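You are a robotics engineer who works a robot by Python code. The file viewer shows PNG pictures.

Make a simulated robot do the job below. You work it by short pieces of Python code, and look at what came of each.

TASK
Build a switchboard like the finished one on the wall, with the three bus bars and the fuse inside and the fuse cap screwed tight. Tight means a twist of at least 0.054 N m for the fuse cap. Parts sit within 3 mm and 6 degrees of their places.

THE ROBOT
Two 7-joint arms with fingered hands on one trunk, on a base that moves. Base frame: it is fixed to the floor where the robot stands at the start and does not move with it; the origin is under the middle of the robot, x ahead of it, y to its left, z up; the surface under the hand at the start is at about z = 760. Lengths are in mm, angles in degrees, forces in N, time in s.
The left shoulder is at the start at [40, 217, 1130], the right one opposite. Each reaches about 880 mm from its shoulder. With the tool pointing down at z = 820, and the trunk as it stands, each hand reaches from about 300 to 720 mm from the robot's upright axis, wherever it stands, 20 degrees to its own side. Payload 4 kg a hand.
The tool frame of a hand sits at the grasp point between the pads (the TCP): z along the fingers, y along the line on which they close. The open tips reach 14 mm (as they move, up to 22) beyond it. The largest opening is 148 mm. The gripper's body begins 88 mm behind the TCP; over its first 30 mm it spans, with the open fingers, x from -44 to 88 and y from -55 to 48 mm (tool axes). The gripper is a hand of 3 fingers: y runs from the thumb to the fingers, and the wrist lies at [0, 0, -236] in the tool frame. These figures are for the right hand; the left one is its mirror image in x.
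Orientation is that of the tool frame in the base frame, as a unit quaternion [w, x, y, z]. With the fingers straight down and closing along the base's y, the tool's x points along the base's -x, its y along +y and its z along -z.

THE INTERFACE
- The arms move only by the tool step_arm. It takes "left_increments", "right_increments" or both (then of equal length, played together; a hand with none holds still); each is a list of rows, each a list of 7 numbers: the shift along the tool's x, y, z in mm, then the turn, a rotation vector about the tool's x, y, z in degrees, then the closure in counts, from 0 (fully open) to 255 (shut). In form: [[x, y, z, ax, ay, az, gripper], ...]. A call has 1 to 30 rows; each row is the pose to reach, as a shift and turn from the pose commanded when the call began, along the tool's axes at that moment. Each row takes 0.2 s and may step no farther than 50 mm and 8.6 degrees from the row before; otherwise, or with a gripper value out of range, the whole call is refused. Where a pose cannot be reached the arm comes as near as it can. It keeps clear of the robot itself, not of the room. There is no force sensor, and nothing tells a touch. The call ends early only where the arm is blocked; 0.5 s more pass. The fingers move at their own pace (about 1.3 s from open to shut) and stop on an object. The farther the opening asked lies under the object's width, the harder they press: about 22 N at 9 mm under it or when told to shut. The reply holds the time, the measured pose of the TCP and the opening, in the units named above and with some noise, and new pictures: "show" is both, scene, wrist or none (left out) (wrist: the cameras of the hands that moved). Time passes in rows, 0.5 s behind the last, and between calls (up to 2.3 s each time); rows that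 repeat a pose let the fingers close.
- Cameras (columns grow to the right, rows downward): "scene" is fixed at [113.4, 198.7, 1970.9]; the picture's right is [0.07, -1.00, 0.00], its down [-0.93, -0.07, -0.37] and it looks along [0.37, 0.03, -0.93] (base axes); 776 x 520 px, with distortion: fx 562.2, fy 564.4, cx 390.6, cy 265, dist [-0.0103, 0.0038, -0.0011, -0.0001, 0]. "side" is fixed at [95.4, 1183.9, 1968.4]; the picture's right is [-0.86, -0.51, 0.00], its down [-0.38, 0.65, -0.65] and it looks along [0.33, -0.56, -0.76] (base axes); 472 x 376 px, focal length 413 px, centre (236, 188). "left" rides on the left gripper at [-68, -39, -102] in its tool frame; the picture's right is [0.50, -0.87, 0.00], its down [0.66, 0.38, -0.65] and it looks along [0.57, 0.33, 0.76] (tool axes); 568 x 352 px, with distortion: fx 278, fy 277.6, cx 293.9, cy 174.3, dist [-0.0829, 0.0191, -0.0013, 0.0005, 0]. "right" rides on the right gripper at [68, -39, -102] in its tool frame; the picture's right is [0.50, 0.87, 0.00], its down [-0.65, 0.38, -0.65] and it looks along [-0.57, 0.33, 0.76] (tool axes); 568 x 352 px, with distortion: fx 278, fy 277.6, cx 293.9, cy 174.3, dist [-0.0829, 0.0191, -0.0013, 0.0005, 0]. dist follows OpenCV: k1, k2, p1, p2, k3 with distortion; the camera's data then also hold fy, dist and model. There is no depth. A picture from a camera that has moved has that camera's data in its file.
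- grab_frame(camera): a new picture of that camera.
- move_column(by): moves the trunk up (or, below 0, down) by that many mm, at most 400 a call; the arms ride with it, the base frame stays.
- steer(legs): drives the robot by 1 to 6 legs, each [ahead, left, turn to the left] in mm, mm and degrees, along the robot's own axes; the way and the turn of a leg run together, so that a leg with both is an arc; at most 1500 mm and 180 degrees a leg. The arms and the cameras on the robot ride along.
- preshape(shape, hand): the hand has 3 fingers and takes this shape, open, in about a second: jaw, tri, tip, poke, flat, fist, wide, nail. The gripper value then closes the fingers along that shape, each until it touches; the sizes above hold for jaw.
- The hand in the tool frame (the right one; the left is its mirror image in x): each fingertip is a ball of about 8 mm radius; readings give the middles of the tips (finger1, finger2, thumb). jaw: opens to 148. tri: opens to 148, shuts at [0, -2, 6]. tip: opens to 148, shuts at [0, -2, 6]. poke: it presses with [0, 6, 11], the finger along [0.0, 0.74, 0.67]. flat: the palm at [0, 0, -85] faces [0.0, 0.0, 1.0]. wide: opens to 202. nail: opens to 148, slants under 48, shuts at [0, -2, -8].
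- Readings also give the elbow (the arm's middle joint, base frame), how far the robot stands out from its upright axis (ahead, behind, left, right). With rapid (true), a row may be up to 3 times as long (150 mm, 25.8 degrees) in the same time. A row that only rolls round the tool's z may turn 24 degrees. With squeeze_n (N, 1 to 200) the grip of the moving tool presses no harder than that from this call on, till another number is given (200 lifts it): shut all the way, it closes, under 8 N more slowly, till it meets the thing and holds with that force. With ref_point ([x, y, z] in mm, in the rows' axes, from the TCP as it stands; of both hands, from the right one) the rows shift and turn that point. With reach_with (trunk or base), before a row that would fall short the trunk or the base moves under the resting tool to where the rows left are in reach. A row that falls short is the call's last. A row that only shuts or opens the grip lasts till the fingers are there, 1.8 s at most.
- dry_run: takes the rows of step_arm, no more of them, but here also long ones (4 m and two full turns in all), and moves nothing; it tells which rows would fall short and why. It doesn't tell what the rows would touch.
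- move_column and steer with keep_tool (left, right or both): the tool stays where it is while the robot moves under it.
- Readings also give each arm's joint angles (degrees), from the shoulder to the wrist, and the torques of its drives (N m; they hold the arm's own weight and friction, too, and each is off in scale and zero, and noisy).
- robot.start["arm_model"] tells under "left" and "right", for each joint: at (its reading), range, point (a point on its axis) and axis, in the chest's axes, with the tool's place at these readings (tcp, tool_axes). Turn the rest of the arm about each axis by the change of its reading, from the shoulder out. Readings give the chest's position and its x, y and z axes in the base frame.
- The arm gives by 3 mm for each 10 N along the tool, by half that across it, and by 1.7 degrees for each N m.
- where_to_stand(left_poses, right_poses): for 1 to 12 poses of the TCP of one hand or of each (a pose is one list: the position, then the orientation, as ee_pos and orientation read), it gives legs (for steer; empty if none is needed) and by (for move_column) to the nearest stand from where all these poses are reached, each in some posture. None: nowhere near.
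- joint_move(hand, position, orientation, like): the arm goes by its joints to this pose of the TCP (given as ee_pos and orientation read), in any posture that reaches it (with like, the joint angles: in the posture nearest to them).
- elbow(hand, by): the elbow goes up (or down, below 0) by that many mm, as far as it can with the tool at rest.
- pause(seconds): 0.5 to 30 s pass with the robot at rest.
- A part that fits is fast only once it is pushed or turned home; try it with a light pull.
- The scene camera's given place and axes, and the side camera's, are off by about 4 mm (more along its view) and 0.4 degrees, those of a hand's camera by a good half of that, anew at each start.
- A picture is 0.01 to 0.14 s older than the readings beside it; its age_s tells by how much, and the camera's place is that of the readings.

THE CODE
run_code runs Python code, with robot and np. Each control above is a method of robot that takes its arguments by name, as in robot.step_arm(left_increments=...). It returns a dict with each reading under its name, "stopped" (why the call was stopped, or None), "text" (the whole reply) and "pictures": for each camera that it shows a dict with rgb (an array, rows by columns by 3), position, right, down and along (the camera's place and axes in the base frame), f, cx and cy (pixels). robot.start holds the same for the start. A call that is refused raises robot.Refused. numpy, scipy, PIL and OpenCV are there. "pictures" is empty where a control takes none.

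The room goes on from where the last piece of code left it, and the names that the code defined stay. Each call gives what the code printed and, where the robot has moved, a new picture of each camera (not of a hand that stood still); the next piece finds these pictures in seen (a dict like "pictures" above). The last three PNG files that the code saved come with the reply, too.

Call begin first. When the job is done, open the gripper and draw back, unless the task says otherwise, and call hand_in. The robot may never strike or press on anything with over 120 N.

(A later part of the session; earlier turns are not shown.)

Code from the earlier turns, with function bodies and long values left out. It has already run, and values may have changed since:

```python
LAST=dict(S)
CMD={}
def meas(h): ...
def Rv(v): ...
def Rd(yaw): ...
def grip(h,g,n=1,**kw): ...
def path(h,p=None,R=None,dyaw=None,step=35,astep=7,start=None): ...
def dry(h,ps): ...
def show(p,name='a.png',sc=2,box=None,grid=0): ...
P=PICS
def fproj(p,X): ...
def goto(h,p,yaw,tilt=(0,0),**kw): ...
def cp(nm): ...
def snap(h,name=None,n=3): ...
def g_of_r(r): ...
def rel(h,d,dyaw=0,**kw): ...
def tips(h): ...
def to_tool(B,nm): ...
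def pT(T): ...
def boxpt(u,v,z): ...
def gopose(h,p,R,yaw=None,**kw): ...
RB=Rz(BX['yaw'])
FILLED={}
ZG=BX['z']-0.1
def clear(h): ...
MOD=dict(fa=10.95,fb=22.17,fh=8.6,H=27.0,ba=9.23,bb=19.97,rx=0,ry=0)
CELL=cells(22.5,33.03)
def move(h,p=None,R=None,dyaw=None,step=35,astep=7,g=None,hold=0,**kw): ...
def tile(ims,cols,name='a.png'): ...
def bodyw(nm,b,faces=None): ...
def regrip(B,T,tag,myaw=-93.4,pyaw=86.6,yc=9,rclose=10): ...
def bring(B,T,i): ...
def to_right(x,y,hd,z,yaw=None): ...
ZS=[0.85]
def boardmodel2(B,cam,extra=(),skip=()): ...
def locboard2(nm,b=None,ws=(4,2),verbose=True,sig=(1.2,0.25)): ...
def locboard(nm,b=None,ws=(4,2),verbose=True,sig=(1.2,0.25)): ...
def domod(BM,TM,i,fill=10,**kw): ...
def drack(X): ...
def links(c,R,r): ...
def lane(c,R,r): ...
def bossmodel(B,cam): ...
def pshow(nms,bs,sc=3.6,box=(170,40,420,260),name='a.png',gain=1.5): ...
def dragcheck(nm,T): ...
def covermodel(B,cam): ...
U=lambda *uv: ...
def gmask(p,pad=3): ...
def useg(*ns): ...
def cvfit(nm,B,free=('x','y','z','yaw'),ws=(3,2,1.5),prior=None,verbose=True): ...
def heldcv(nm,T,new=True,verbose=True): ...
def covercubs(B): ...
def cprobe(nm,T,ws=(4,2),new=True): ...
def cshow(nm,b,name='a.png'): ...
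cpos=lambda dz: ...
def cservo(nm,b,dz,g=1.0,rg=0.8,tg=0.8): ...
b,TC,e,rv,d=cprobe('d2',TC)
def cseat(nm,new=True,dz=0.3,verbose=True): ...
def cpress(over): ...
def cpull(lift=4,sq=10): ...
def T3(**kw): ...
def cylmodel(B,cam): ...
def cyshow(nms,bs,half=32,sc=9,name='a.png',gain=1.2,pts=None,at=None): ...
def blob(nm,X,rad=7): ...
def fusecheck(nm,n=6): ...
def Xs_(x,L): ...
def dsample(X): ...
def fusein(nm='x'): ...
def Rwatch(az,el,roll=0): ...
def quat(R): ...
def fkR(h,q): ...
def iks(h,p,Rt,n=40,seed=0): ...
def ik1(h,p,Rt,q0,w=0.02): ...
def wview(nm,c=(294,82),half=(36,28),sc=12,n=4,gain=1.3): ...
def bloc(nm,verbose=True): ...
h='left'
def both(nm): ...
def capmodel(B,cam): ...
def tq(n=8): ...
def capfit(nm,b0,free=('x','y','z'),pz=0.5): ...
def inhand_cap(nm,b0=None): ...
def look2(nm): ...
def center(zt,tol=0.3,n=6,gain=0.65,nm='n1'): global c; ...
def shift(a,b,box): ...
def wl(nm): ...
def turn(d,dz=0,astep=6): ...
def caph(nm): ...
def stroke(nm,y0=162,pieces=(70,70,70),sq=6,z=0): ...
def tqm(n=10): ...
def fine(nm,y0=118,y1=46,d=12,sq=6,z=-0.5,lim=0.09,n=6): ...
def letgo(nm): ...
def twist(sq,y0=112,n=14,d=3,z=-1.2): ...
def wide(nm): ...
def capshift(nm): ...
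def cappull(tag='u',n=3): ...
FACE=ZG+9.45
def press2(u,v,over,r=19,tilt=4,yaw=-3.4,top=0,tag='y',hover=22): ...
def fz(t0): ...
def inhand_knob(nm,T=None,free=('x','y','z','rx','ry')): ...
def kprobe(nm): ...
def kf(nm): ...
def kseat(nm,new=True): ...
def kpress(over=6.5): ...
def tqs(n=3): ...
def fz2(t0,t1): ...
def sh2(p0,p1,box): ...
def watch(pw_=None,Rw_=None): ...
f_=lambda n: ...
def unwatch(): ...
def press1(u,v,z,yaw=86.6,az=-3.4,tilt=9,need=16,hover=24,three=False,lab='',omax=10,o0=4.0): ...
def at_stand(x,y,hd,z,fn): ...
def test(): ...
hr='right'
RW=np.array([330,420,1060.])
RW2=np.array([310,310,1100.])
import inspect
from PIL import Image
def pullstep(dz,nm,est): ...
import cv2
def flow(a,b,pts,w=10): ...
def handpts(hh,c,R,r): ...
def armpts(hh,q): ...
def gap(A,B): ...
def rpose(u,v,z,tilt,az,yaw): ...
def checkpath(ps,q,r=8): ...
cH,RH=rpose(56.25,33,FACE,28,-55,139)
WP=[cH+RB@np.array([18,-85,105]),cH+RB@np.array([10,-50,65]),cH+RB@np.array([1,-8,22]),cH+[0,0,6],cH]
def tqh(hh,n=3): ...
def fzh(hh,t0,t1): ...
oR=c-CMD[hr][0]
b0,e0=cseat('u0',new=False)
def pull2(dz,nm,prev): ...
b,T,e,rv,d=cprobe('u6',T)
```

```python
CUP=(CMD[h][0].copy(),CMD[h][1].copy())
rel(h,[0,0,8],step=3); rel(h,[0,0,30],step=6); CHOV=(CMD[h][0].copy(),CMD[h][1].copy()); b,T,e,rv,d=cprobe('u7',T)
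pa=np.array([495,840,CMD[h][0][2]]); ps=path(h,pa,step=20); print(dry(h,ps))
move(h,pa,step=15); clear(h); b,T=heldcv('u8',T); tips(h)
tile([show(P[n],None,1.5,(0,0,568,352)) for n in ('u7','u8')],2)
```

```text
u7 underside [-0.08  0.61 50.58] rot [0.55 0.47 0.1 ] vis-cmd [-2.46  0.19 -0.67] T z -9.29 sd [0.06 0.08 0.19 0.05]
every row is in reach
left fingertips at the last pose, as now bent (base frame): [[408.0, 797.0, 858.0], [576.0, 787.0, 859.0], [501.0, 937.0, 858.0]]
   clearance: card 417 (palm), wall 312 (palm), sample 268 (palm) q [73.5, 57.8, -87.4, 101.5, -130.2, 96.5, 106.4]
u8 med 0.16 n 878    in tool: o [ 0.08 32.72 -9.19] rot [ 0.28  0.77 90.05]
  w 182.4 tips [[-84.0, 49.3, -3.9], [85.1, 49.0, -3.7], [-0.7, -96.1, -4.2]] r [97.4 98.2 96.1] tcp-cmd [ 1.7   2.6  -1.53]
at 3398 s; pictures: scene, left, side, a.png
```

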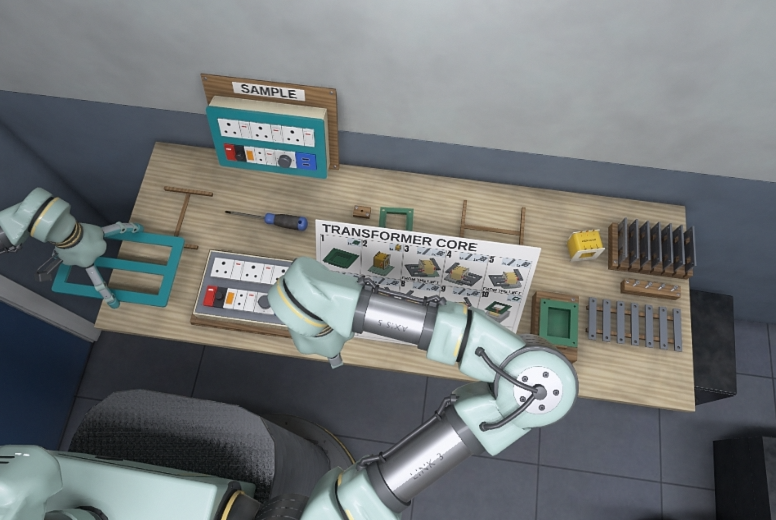

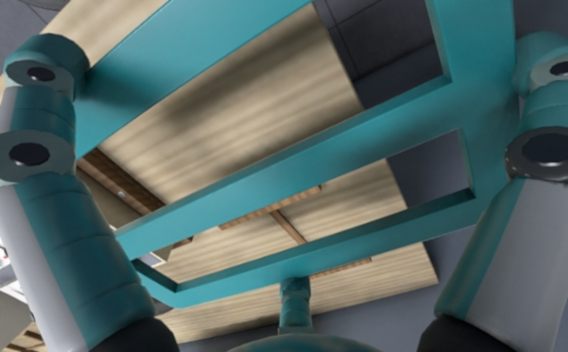

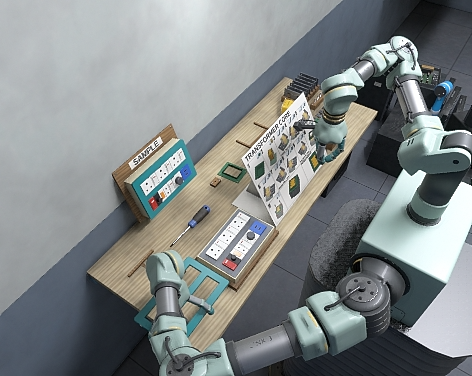

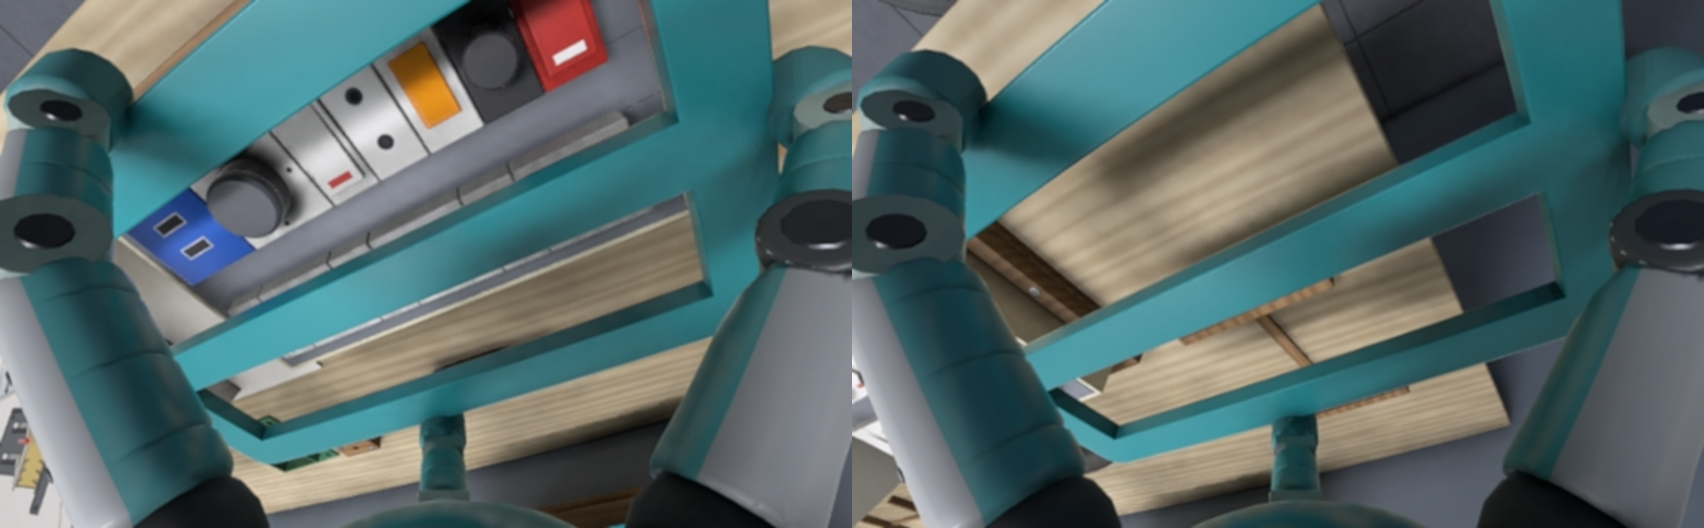

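```python
grip(hr,g_of_r(78),3); tips(hr)
goto(hr,RW,176.6,step=30); goto(hr,boxpt(-35,0,ZG+130),176.6,step=25); clear(hr)
LHo=handpts('left',meas(h)[0],meas(h)[1],97); print(gap(handpts('right',boxpt(-38,0,ZG+14),Rd(176.6),78),LHo))
goto(hr,boxpt(-35,0,ZG+60),176.6,step=15); snap(hr,'G0'); c,R=bloc('G0'); print('vis-cmd box',(c-CMD[hr][0])@RB,'meas-cmd',(meas(hr)[0]-CMD[hr][0])@RB)
show(P['G0'],None,2.5,(0,0,568,352)).save('a.png')
```

```text
w 139.8 tips [[67.6, 38.8, 5.7], [-67.2, 39.9, 5.9], [0.3, -78.0, 5.8]] r [77.94 78.15 78.  ] tcp-cmd [1.3 1.8 2.5]
   clearance: card 148 (palm), wall 269 (cam), sample 199 (cam) q [93.3, 3.1, -100.2, 85.3, -115.2, 96.2, -39.0]
(np.float64(155.33665863726847), 'f270', 'f30')
G0 tcp-HOLE [ 30.37 -29.48  47.4 ] tilt [ 0.01 -0.  ] sd [0.06 0.1  0.11] cmd-HOLE [ 31.02 -34.4   46.55]
vis-cmd box [-4.87 -0.94  0.85] meas-cmd [-1.27  0.94  0.32]
at 3406 s; pictures: scene, right, side, a.png
```

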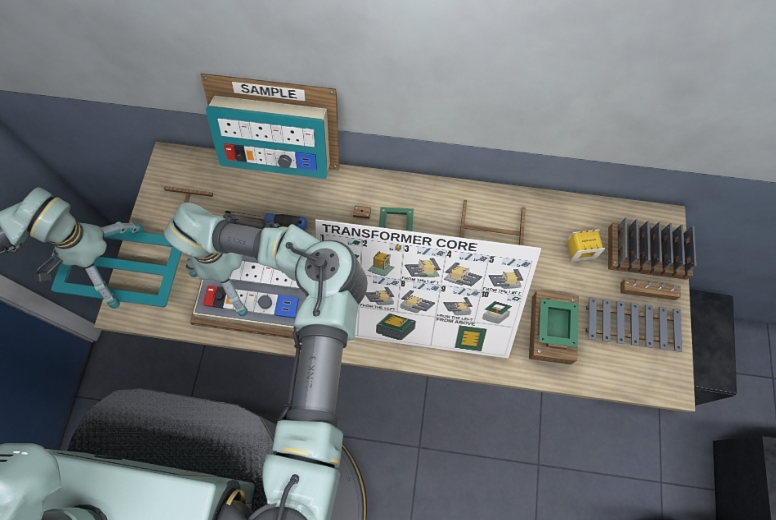

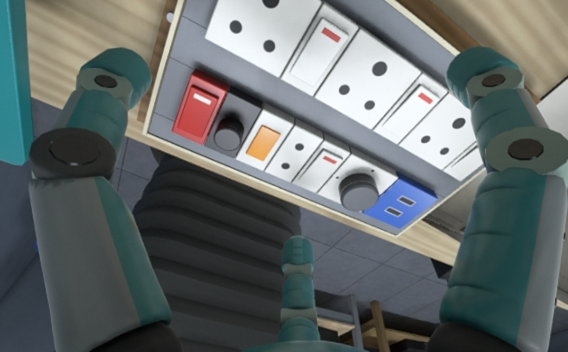

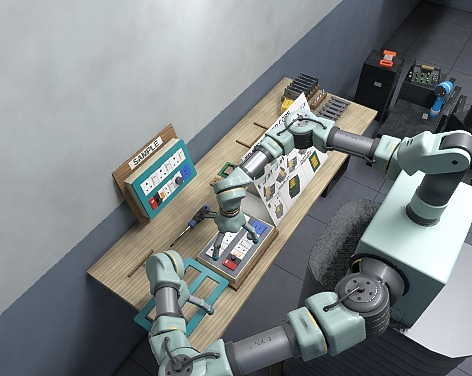

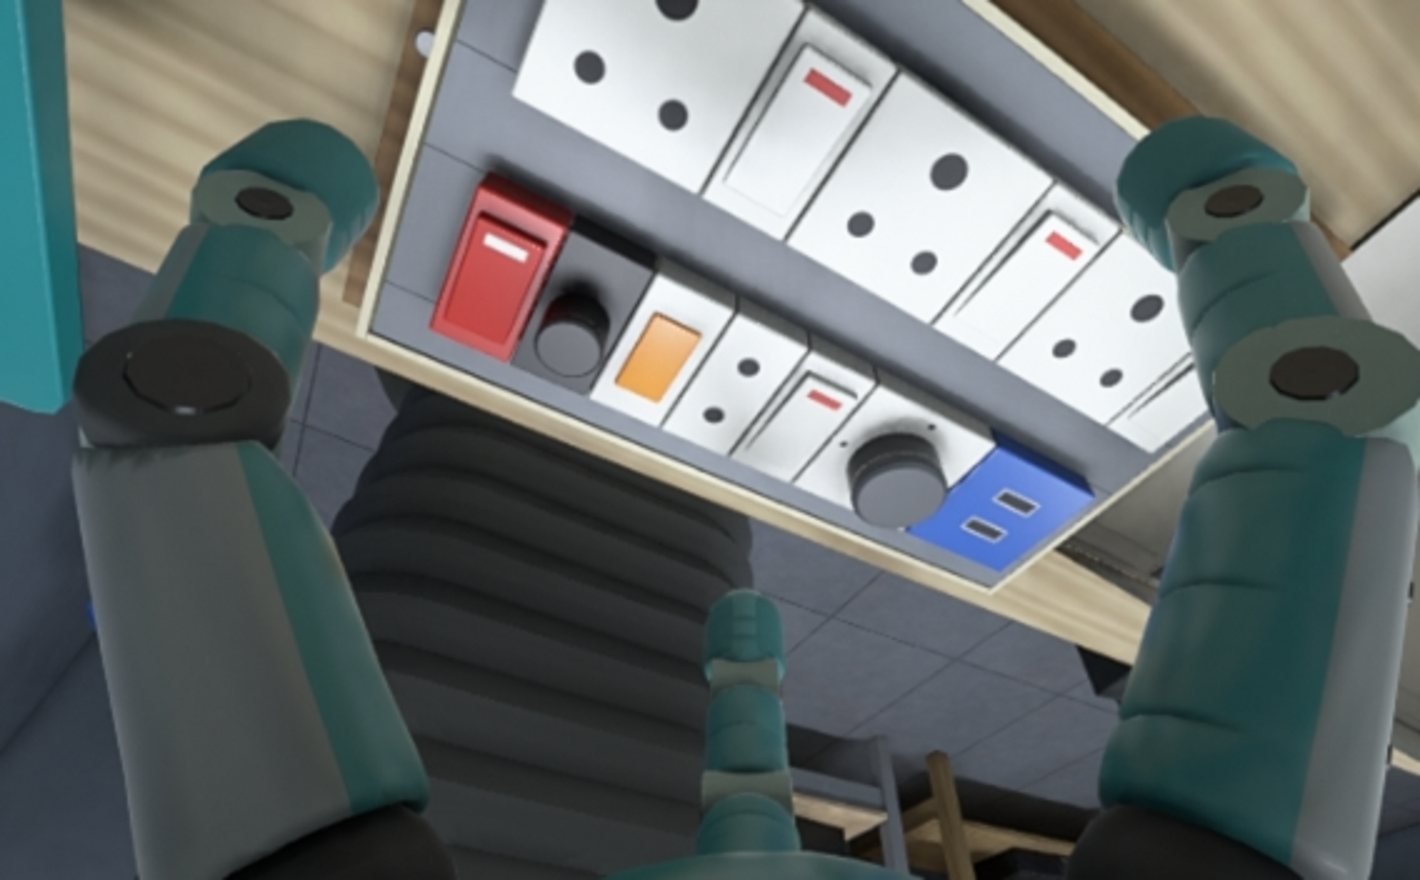

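```python
from scipy.ndimage import map_coordinates
def rimprof(nm,side,rng,z=0.1):
    q=cp(nm); ts=np.linspace(*rng,60); ss=np.arange(-7,9,0.1); img=P[nm]['rgb'].astype(float); out=[]
    for s in ss:
        if side[0]=='u': X=np.array([boxpt((118.5+s)*(1 if side[1]=='+' else -1),t,ZG+z) for t in ts])
        else: X=np.array([boxpt(t,(73.5+s)*(1 if side[1]=='+' else -1),ZG+z) for t in ts])
        uv=np.array([fproj(q,x) for x in X]); out.append([map_coordinates(img[:,:,k],[uv[:,1],uv[:,0]],order=1).mean() for k in range(3)])
    return ss,np.array(out)
from PIL import ImageDraw
def plotprofs(items,name='b.png'):
    W,H=420,300; im=Image.new('RGB',(W*len(items),H),'white'); d=ImageDraw.Draw(im)
    for i,(lab,curves) in enumerate(items):
        for s in range(-7,10): x=i*W+(s+7)/16*W; d.line([(x,0),(x,H)],fill=(200,200,200) if s not in(0,3) else (120,120,120))
        for (ss,pr),col in zip(curves,['red','blue','green','black']): d.line([(i*W+(s+7)/16*W,H-v) for s,v in zip(ss,pr.mean(1))],fill=col,width=2)
        d.text((i*W+5,5),lab,fill='black')
    im.save(name)
def rimedge(nm,side,rng):
    ss,pr=rimprof(nm,side,rng); g=np.gradient(pr[:,0],ss); m=(ss>-3)&(ss<3); i=np.where(m)[0][g[m].argmax()]; w=np.clip(g[i-6:i+7]-0.4*g[i],0,None); return float(ss[i-6:i+7]@w/w.sum()),(ss,pr)
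SIDES={'u-':(-50,10),'u+':(-60,-10),'v-':(-100,60),'v+':(-10,15)}
it=[]
for s,rg_ in SIDES.items():
    e,cv=rimedge('G0',s,rg_); print(s,round(e,2)); it.append((s,[cv]))
plotprofs(it)
```

```text
u- -0.75
u+ -2.63
v- -1.02
v+ -1.9
at 3406 s; pictures: b.png
```

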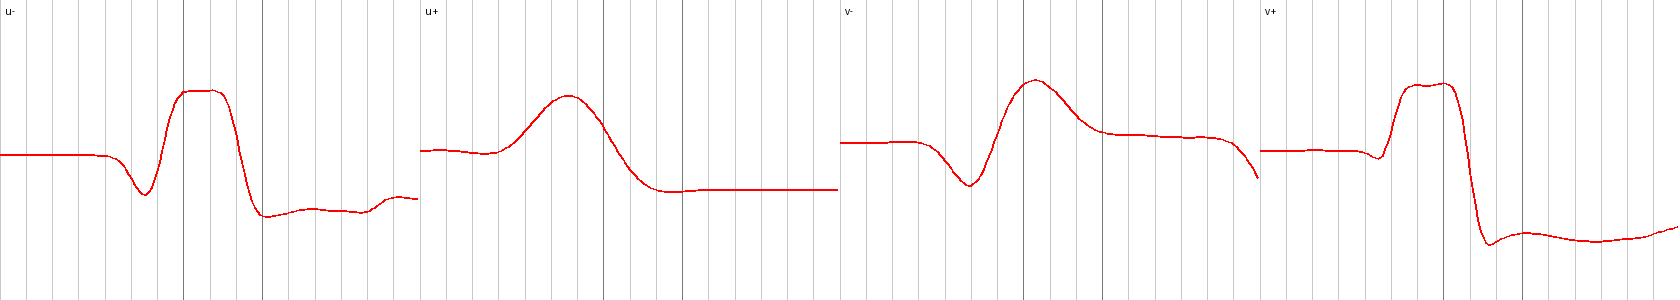

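```python
oR=c-CMD[hr][0]
Tg=Rv(RB[:,1]*4.0); RG=Tg@Rd(176.6)
tp=np.array(LAST['right_fingertips'],float); cG=boxpt(0,0,ZG+8)-RG@tp[:2].mean(0)
print([(cG+RG@t-boxpt(0,0,ZG))@RB for t in tp])
gopose(hr,cG+[0,0,25]-oR,RG,step=8,astep=2); snap(hr,'G1'); c,R=bloc('G1'); oR=c-CMD[hr][0]; print('vis-cmd',oR@RB)
move(hr,cG+[0,0,12]-oR,step=4); snap(hr,'G1'); c,R=bloc('G1'); oR=c-CMD[hr][0]; print('vis-cmd',oR@RB)
move(hr,cG+[0,0,4]-oR,step=3,hold=1); snap(hr,'G2'); c,R=bloc('G2'); print('vis-cmd',(c-CMD[hr][0])@RB)
print([np.round((c+R@t-boxpt(0,0,ZG))@RB,1) for t in np.array(LAST['right_fingertips'])]); clear(hr)
show(P['G2'],None,2.5,(0,0,568,352)).save('a.png')
```

```text
[array([-0.53, 67.4 ,  8.14]), array([  0.53, -67.4 ,   7.86]), array([-117.06,    0.12,   16.19])]
G1 tcp-HOLE [ 30.44 -31.97  27.89] tilt [0.48 3.91] sd [0.04 0.07 0.11] cmd-HOLE [ 31.7  -35.45  27.23]
vis-cmd [-3.4  -1.46  0.66]
G1 tcp-HOLE [ 31.5  -29.78  15.54] tilt [0.6 3.9] sd [0.03 0.06 0.09] cmd-HOLE [ 32.31 -34.03  14.42]
vis-cmd [-4.19 -1.06  1.12]
G2 tcp-HOLE [ 30.19 -30.22   7.65] tilt [0.65 3.89] sd [0.03 0.05 0.08] cmd-HOLE [ 31.86 -34.78   5.96]
vis-cmd [-4.46 -1.93  1.68]
[array([-1. , 66.7, 13.3]), array([  0.5, -68.1,  12. ]), array([-117.3,   -1. ,   20.7])]
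   clearance: card 101 (fore), wall 270 (cam), sample 163 (cam) q [81.1, 4.3, -103.4, 82.6, -121.3, 84.3, -35.6]
at 3412 s; pictures: scene, right, side, a.png
```

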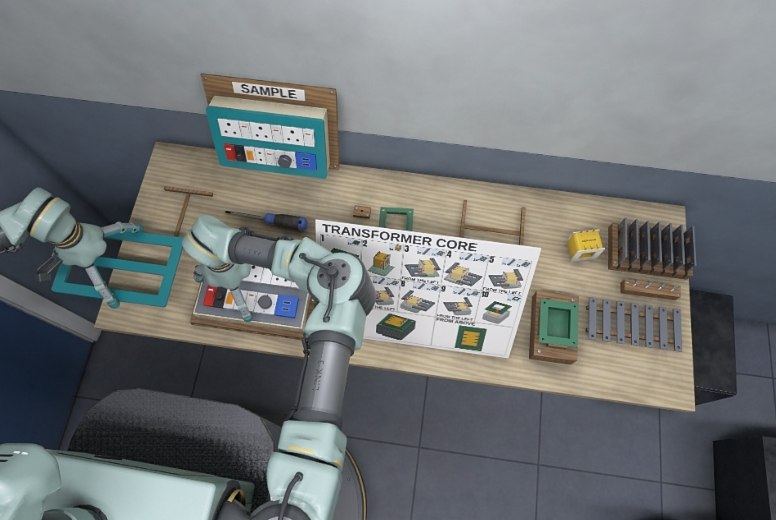

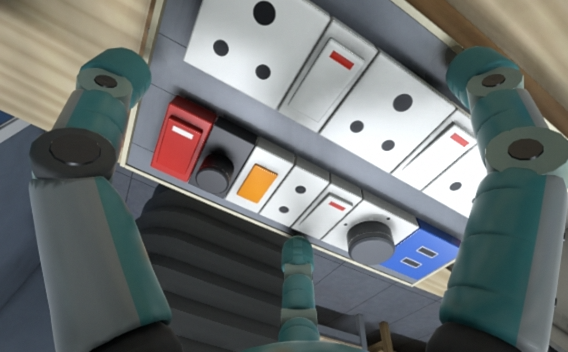

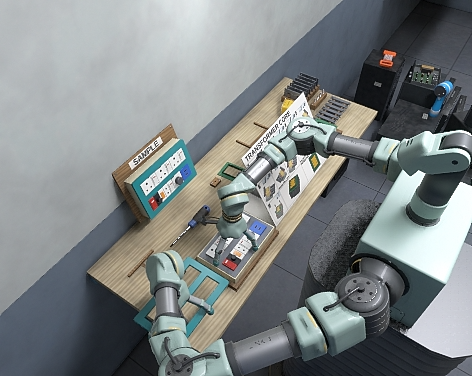

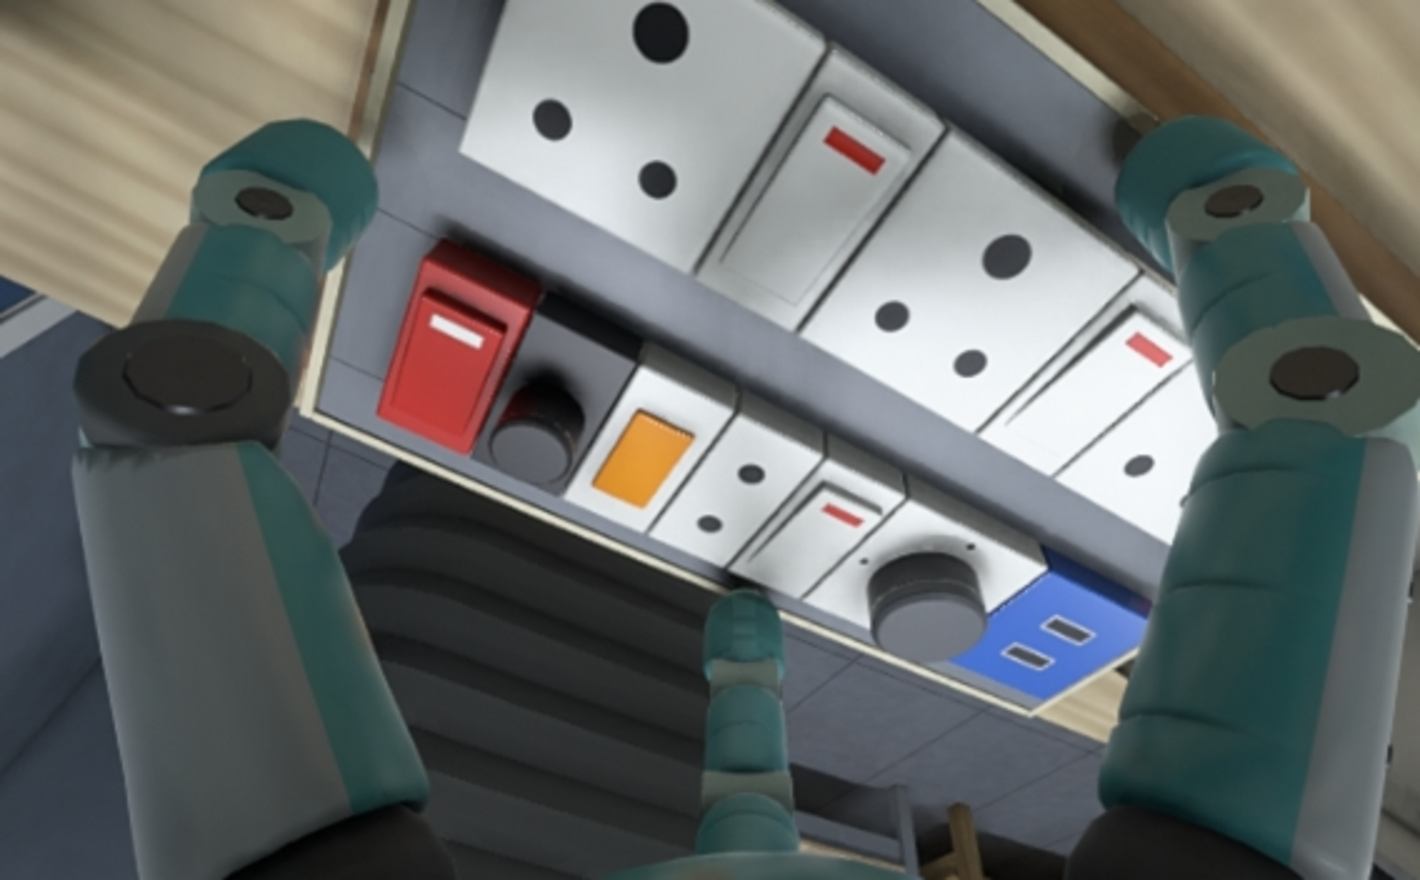

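```python
SIDES2={'u-':(-55,-25),'u-b':(35,55),'v-':(-100,-25),'v-b':(25,80),'v+':(-40,-18)}
def rims(nm): return np.round([rimedge(nm,s[:2],rg_)[0] for s,rg_ in SIDES2.items()],2)
print('before',rims('G2'))
oR=c-CMD[hr][0]; RG2=Rv(-RB[:,0]*0.5)@RG; print([np.round((cG+RG2@RG.T@R@t-boxpt(0,0,ZG))@RB,1) for t in np.array(LAST['right_fingertips'])])
gopose(hr,cG+[0,0,3]-oR,RG2,step=2,hold=1); tr0=tqh(hr,3)
for over in (0,2,4,6,8,10,12):
    move(hr,cG+[0,0,-over]-oR,step=1.5,hold=1); F=fzh(hr,tr0,tqh(hr,2)); nm='H%d'%over; snap(hr,nm,n=2); c,R=bloc(nm,False)
    print(over,'F',F,'tips',[np.round((c+R@t-boxpt(0,0,ZG))@RB,1).tolist() for t in np.array(LAST['right_fingertips'])],'rims',rims(nm))
    if F[2]>19: break
show(P[nm],None,2.5,(0,0,568,352)).save('a.png')
```

```text
code305:18: RuntimeWarning: invalid value encountered in scalar divide
  ss,pr=rimprof(nm,side,rng); g=np.gradient(pr[:,0],ss); m=(ss>-3)&(ss<3); i=np.where(m)[0][g[m].argmax()]; w=np.clip(g[i-6:i+7]-0.4*g[i],0,None); return float(ss[i-6:i+7]@w/w.sum()),(ss,pr)
before [-0.58   nan -1.2  -1.48 -1.62]
[array([-0.7, 67.5,  8.1]), array([  0.7, -67.3,   8. ]), array([-117.1,   -0.1,   16.1])]
0 F [-0.2  0.1  0.9] tips [[0.3, 68.6, 8.1], [1.8, -66.2, 8.1], [-116.0, 0.9, 15.7]] rims [-0.85   nan -1.2  -1.31 -1.7 ]
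2 F [-1.1  0.7  4.7] tips [[0.1, 69.0, 8.2], [0.9, -66.5, 7.3], [-116.3, 1.3, 14.8]] rims [-0.94   nan -1.26 -1.4  -1.61]
4 F [-0.3  0.1  7.1] tips [[0.1, 68.6, 8.0], [0.5, -65.4, 7.4], [-116.3, 0.9, 14.4]] rims [-1.01   nan -1.25 -1.4  -1.65]
6 F [-0.5  0.5 12. ] tips [[1.1, 69.8, 8.1], [0.6, -66.1, 7.3], [-115.8, 2.2, 14.3]] rims [-1.24   nan -1.72 -2.07 -1.33]
8 F [-1.9  0.1 14.8] tips [[1.5, 70.3, 7.2], [-0.4, -66.0, 6.7], [-116.8, 2.5, 13.6]] rims [-1.21   nan -1.76 -2.   -1.29]
10 F [-1.8 -0.6 19. ] tips [[1.5, 69.9, 7.1], [0.1, -66.4, 6.8], [-116.9, 2.3, 12.7]] rims [-1.22   nan -1.72 -2.01 -1.11]
12 F [-2.2 -2.8 22.5] tips [[0.6, 68.9, 8.1], [0.5, -66.5, 7.1], [-116.6, 2.4, 12.2]] rims [-1.32   nan -1.77 -2.   -1.15]
at 3426 s; pictures: scene, right, side, a.png
```

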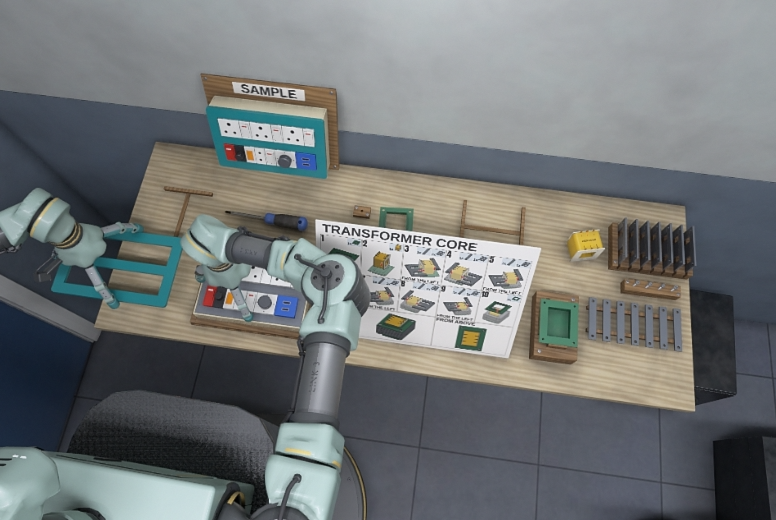

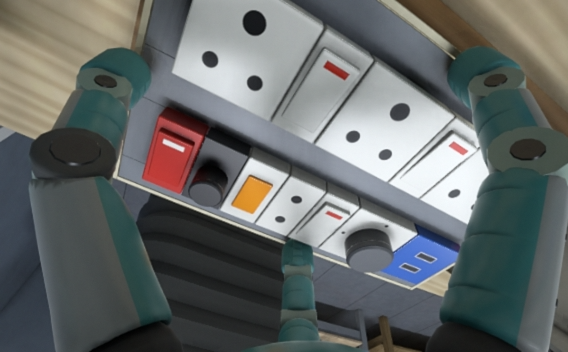

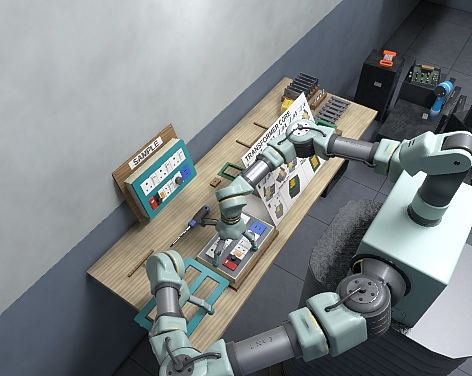

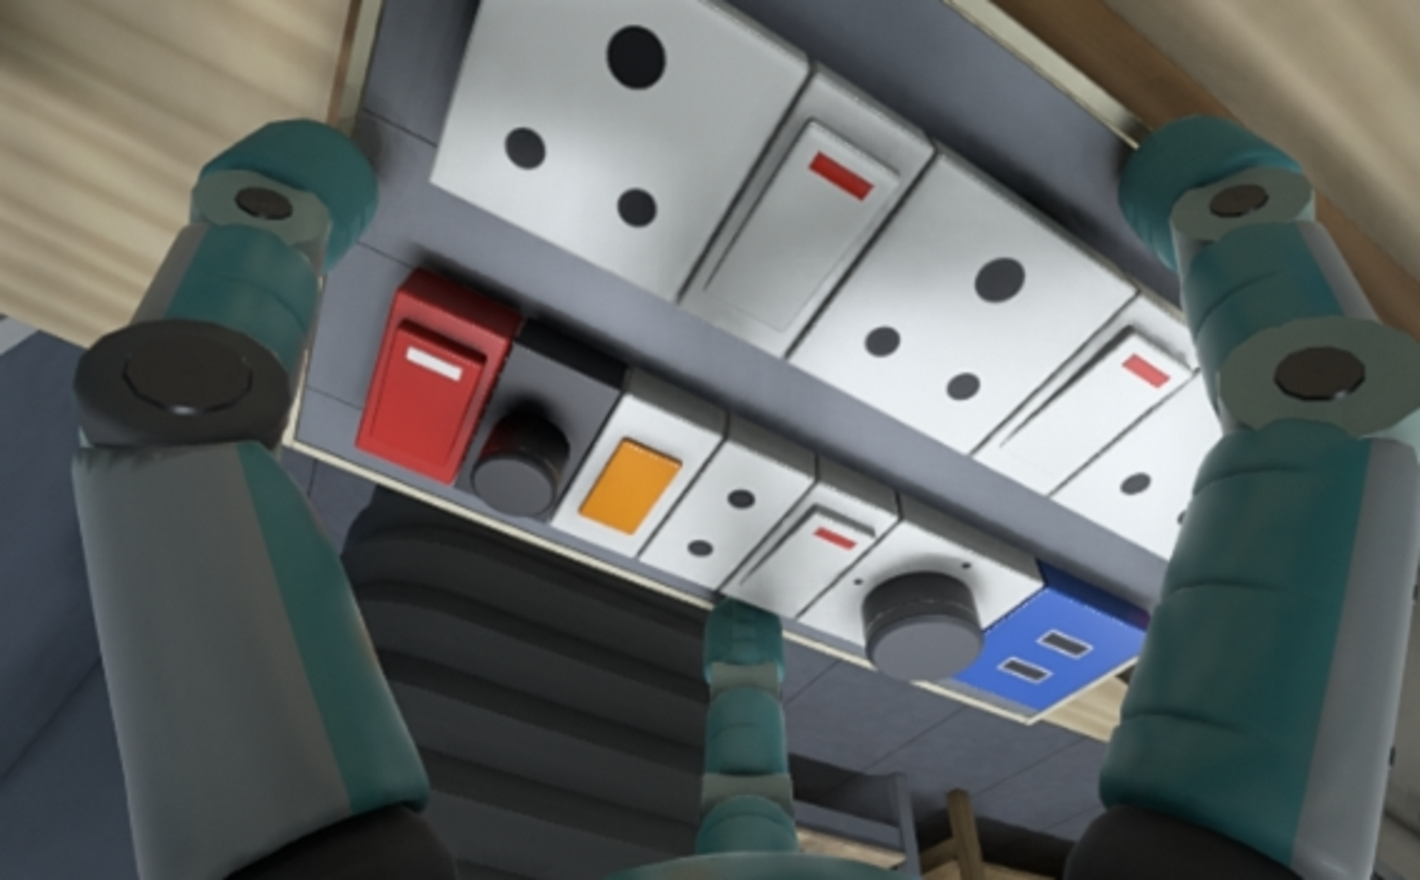

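```python
move(hr,cG+[0,0,-5]-oR,step=1.5); move(hr,cG+[0,0,4]-oR,step=1.5,hold=1); snap(hr,'G3'); bloc('G3',False); print('rims now',rims('G3'),'before',rims('G2'))
move(hr,cG+[0,0,25]-oR,step=5); goto(hr,boxpt(-35,0,ZG+60),176.6,step=10); snap(hr,'G4'); bloc('G4',False)
it=[]
for s,rg_ in SIDES.items():
    e,cv=rimedge('G0',s,rg_); e2,cv2_=rimedge('G4',s,rg_); print(s,round(e,2),round(e2,2)); it.append((s,[cv,cv2_]))
plotprofs(it)
print(CELL, FILLED, MOD, ZS)
tile([show(P[n],None,1.5,(0,0,568,352)) for n in ('G0','G4')],2)
```

```text
rims now [-1.14   nan -1.7  -1.89 -1.31] before [-0.58   nan -1.2  -1.48 -1.62]
u- -0.75 -1.24
u+ -2.63 -2.19
v- -1.02 -1.51
v+ -1.9 -1.47
[(-78.75, 33.03, 2), (-45.0, 33.03, 1), (-11.25, 33.03, 2), (22.5, 33.03, 1), (56.25, 33.03, 2), (90.0, 33.03, 1), (-90.0, -33.03, 1), (-67.5, -33.03, 1), (-45.0, -33.03, 1), (-22.5, -33.03, 1), (0.0, -33.03, 1), (33.75, -33.03, 2), (78.75, -33.03, 2)] {5: 13, 4: 10, 12: 10, 3: 13, 2: 10, 1: 13, 0: 10, 11: 10, 10: 13, 9: 10, 8: 12, 7: 13, 6: 13} {'fa': 10.95, 'fb': 22.17, 'fh': 8.6, 'H': 27.0, 'ba': 9.23, 'bb': 19.97, 'rx': 0, 'ry': 0} [0.85]
at 3433 s; pictures: scene, right, side, b.png, a.png
```

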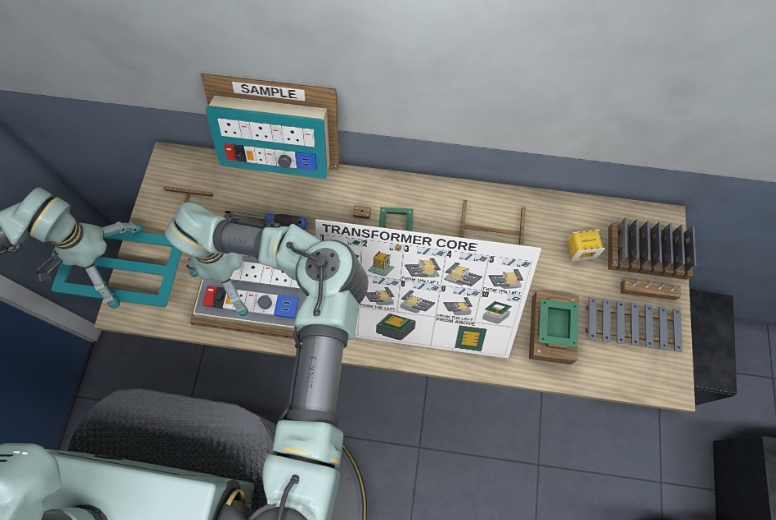

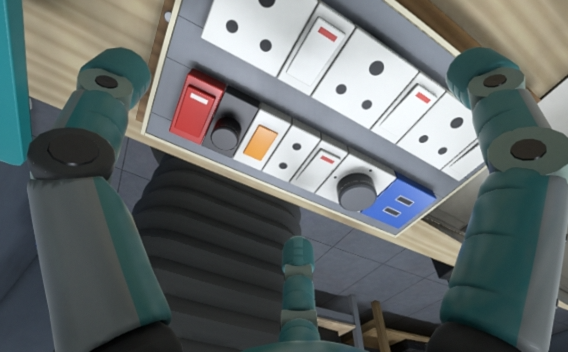

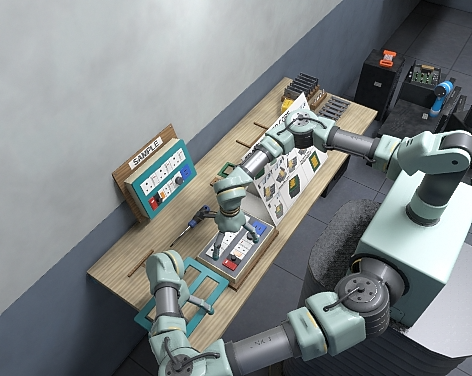

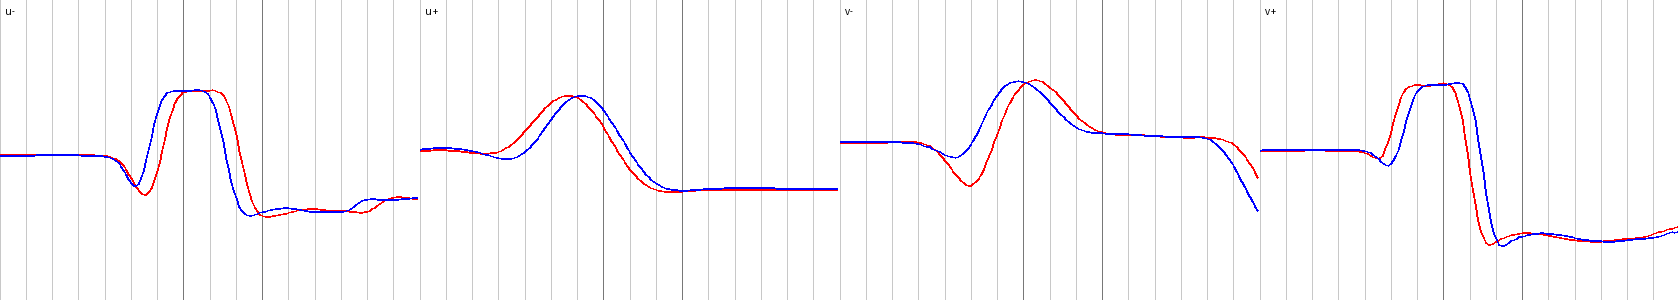

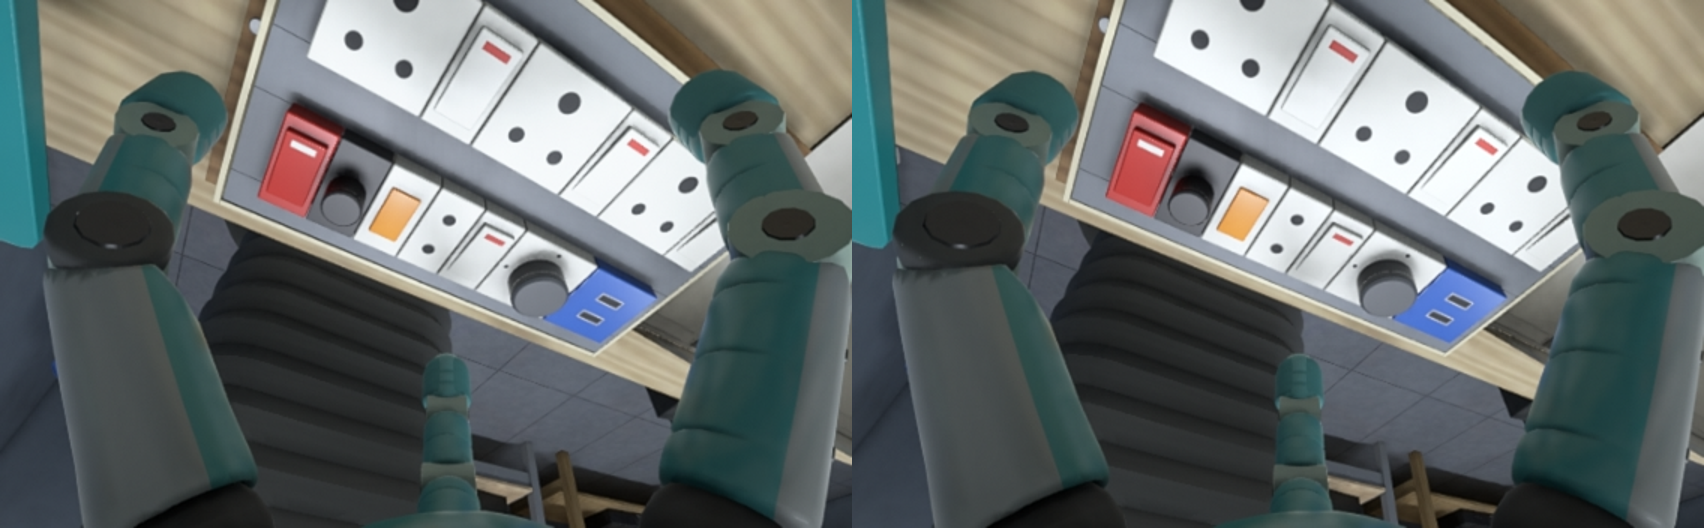

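```python
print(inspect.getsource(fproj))
def rect_img(nm,z=FACE,sc=8,ur=(-112,112),vr=(-62,62)):
    q=cp(nm); us=np.arange(ur[0],ur[1],1/sc); vs=np.arange(vr[1],vr[0],-1/sc); U,V=np.meshgrid(us,vs)
    X=boxpt(0,0,z)+U[...,None]*RB[:,0]+V[...,None]*RB[:,1]; uv=fproj(q,X.reshape(-1,3)).reshape(U.shape+(2,)).astype(np.float32)
    return cv2.remap(P[nm]['rgb'].astype(np.float32),uv[...,0],uv[...,1],cv2.INTER_CUBIC)
def modshift(a,b,sc=8):
    A=rect_img(a,sc=sc).mean(2); B=rect_img(b,sc=sc).mean(2); out=[]
    for i,(u,v,n) in enumerate(CELL):
        x0=int((u-n*11.25+2.5+112)*sc); x1=int((u+n*11.25-2.5+112)*sc); y0=int((62-v-19)*sc); y1=int((62-v+19)*sc)
        try:
            M=np.eye(2,3,dtype=np.float32); cc,M=cv2.findTransformECC(A[y0:y1,x0:x1].copy(),B[y0:y1,x0:x1].copy(),M,cv2.MOTION_TRANSLATION,(3,100,1e-6),None,5); out.append((i,round(M[0,2]/sc,2),round(-M[1,2]/sc,2),round(cc,3)))
        except Exception as ex: out.append((i,None))
    return out
for a,b in (('G0','G4'),('G2','G3'),('H4','H8')): print(a,b,[tuple(None if x is None else float(x) for x in o) for o in modshift(a,b)])
Image.fromarray(np.vstack([rect_img('G0',sc=6),rect_img('G4',sc=6)]).clip(0,255).astype(np.uint8)).save('a.png')
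```

```text
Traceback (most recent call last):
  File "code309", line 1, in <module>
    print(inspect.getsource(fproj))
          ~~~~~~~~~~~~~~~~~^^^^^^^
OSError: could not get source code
at 3433 s; pictures: none, as the robot has not moved
```

```python
def rect_img(nm,z=FACE,sc=8,ur=(-112,112),vr=(-62,62)):
    q=cp(nm); us=np.arange(ur[0],ur[1],1/sc); vs=np.arange(vr[1],vr[0],-1/sc); U,V=np.meshgrid(us,vs)
    X=boxpt(0,0,z)+U[...,None]*RB[:,0]+V[...,None]*RB[:,1]; uv=fproj(q,X.reshape(-1,3)).reshape(U.shape+(2,)).astype(np.float32)
    return cv2.remap(P[nm]['rgb'].astype(np.float32),uv[...,0],uv[...,1],cv2.INTER_CUBIC)
def modshift(a,b,sc=8):
    A=rect_img(a,sc=sc).mean(2); B=rect_img(b,sc=sc).mean(2); out=[]
    for i,(u,v,n) in enumerate(CELL):
        x0=int((u-n*11.25+2.5+112)*sc); x1=int((u+n*11.25-2.5+112)*sc); y0=int((62-v-19)*sc); y1=int((62-v+19)*sc)
        try:
            M=np.eye(2,3,dtype=np.float32); cc,M=cv2.findTransformECC(A[y0:y1,x0:x1].copy(),B[y0:y1,x0:x1].copy(),M,cv2.MOTION_TRANSLATION,(3,100,1e-6),None,5); out.append('%d:(%.2f %.2f|%.2f)'%(i,M[0,2]/sc,-M[1,2]/sc,cc))
        except Exception as ex: out.append('%d:-'%i)
    return ' '.join(out)
for a,b in (('G0','G4'),('G2','G3'),('H4','H8')): print(a,b,modshift(a,b))
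Image.fromarray(np.vstack([rect_img('G0',sc=6),rect_img('G4',sc=6)]).clip(0,255).astype(np.uint8)).save('a.png')
```

```text
G0 G4 0:(0.14 -0.23|1.00) 1:(-0.01 -0.03|0.99) 2:(-0.01 -0.03|0.99) 3:(0.01 -0.03|0.99) 4:(0.16 0.23|0.94) 5:(0.17 2.28|0.99) 6:(0.00 0.01|1.00) 7:(-0.07 -0.05|1.00) 8:(-0.00 -0.02|0.99) 9:(-0.00 -0.02|1.00) 10:(-0.01 -0.04|0.99) 11:(-0.05 -0.06|0.99) 12:(0.02 -0.01|0.99)
G2 G3 0:(-0.23 0.33|0.93) 1:(-0.07 -0.13|0.98) 2:(-0.05 -0.01|0.99) 3:(-0.06 -0.16|0.95) 4:(1.49 2.58|0.94) 5:(1.68 2.89|0.97) 6:(-0.01 -0.12|0.99) 7:(-0.07 -0.28|0.99) 8:(-0.02 -0.06|0.98) 9:(0.02 -0.01|0.98) 10:(-0.03 -0.09|0.98) 11:(-0.02 -0.15|1.00) 12:(0.11 -0.06|0.97)
H4 H8 0:(-0.23 0.33|0.94) 1:(-0.03 -0.04|0.99) 2:(0.01 -0.01|1.00) 3:(0.03 0.00|0.99) 4:(0.50 0.64|0.99) 5:(0.86 0.73|0.99) 6:(0.00 -0.07|1.00) 7:(0.05 -0.15|0.99) 8:(-0.01 0.02|1.00) 9:(0.01 -0.01|1.00) 10:(0.03 -0.04|0.98) 11:(0.08 -0.04|1.00) 12:(0.07 0.00|0.99)
at 3433 s; pictures: a.png
```

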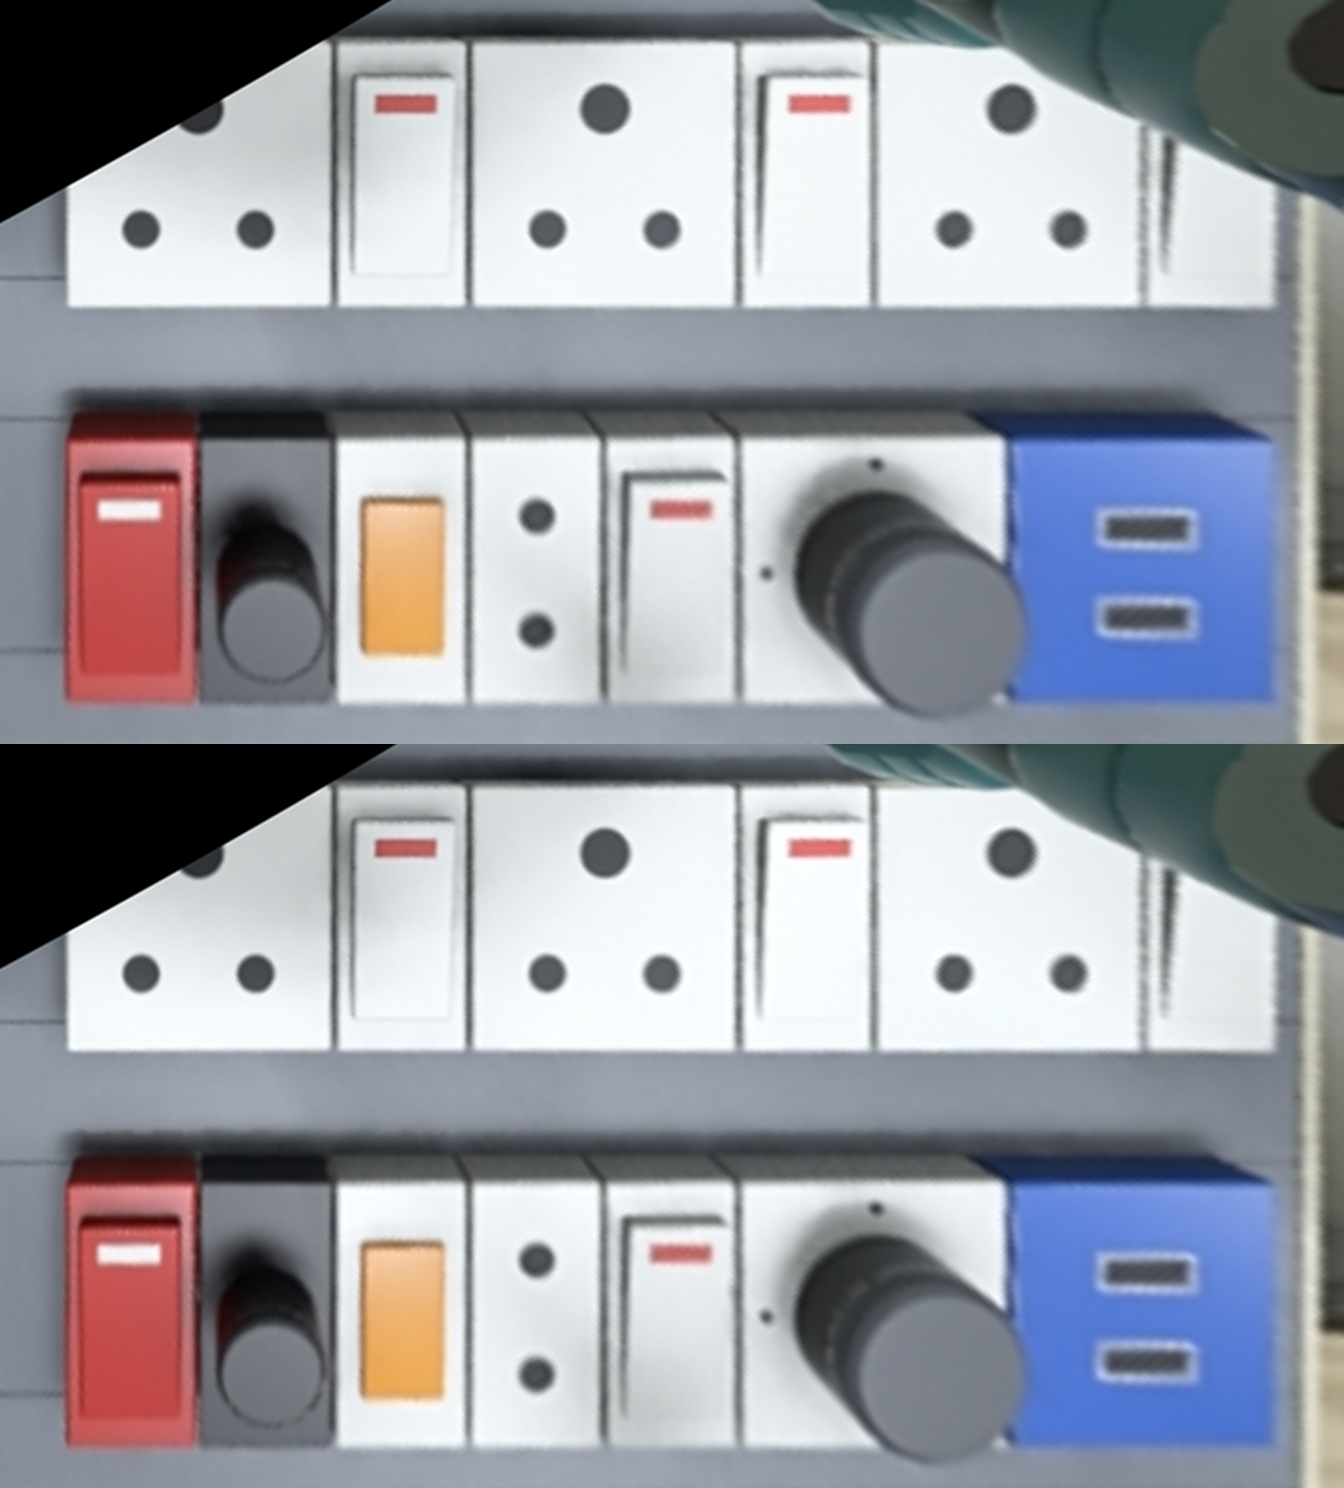

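```python
def rowedges(nm,sc=10):
    A=rect_img(nm,sc=sc); out=[]
    for i,(u,v,n) in enumerate(CELL):
        x0=int((u-n*11.25+3+112)*sc); x1=int((u+n*11.25-3+112)*sc); ve=v-22.17 if v>0 else v+22.17
        y0=int((62-ve-1.6)*sc); y1=int((62-ve+1.6)*sc); pr=A[y0:y1,x0:x1].mean(1); g=np.linalg.norm(np.gradient(pr,axis=0),axis=1); w=np.clip(g-0.5*g.max(),0,None)
        out.append(round(62-(y0+w@np.arange(len(w))/w.sum())/sc-ve,2))
    return out
for nm in ('G0','G4','G1','G3'): print(nm,[float(x) for x in rowedges(nm)])
goto(hr,boxpt(-35,0,ZG+130),176.6,step=20); goto(hr,RW,176.6,step=30); goto(hr,RW2,176.6,step=30); clear(hr)
b,T=heldcv('u9',T); tips(h)
```

```text
G0 [0.11, 0.13, 0.1, 0.04, 0.06, 0.05, -0.65, -0.33, -0.16, 0.02, -0.05, 0.03, -0.44]
G4 [0.12, 0.14, 0.11, 0.05, 0.07, 0.05, -0.62, -0.33, -0.14, -0.05, -0.07, 0.06, -0.36]
G1 [0.11, 0.18, 0.12, 0.07, 0.13, -0.09, -0.69, -0.42, -0.21, -0.13, -0.02, 0.01, -0.36]
G3 [0.1, 0.17, 0.14, 0.1, 0.15, 0.81, -0.68, -0.38, -0.35, -0.16, -0.02, 0.08, -0.37]
   clearance: card 221 (cam), wall 429 (cam), sample 412 (cam) q [115.1, 50.7, -90.5, 135.2, -102.1, 112.0, -43.0]
u9 med 0.16 n 874    in tool: o [-0.02 32.77 -9.12] rot [ 0.27  0.81 90.03]
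  w 182.4 tips [[-84.0, 49.3, -3.9], [83.6, 49.1, -3.9], [-0.6, -95.9, -4.6]] r [97.4  96.95 95.9 ] tcp-cmd [ 2.   -0.1  -2.53]
at 3439 s; pictures: scene, right, side
```

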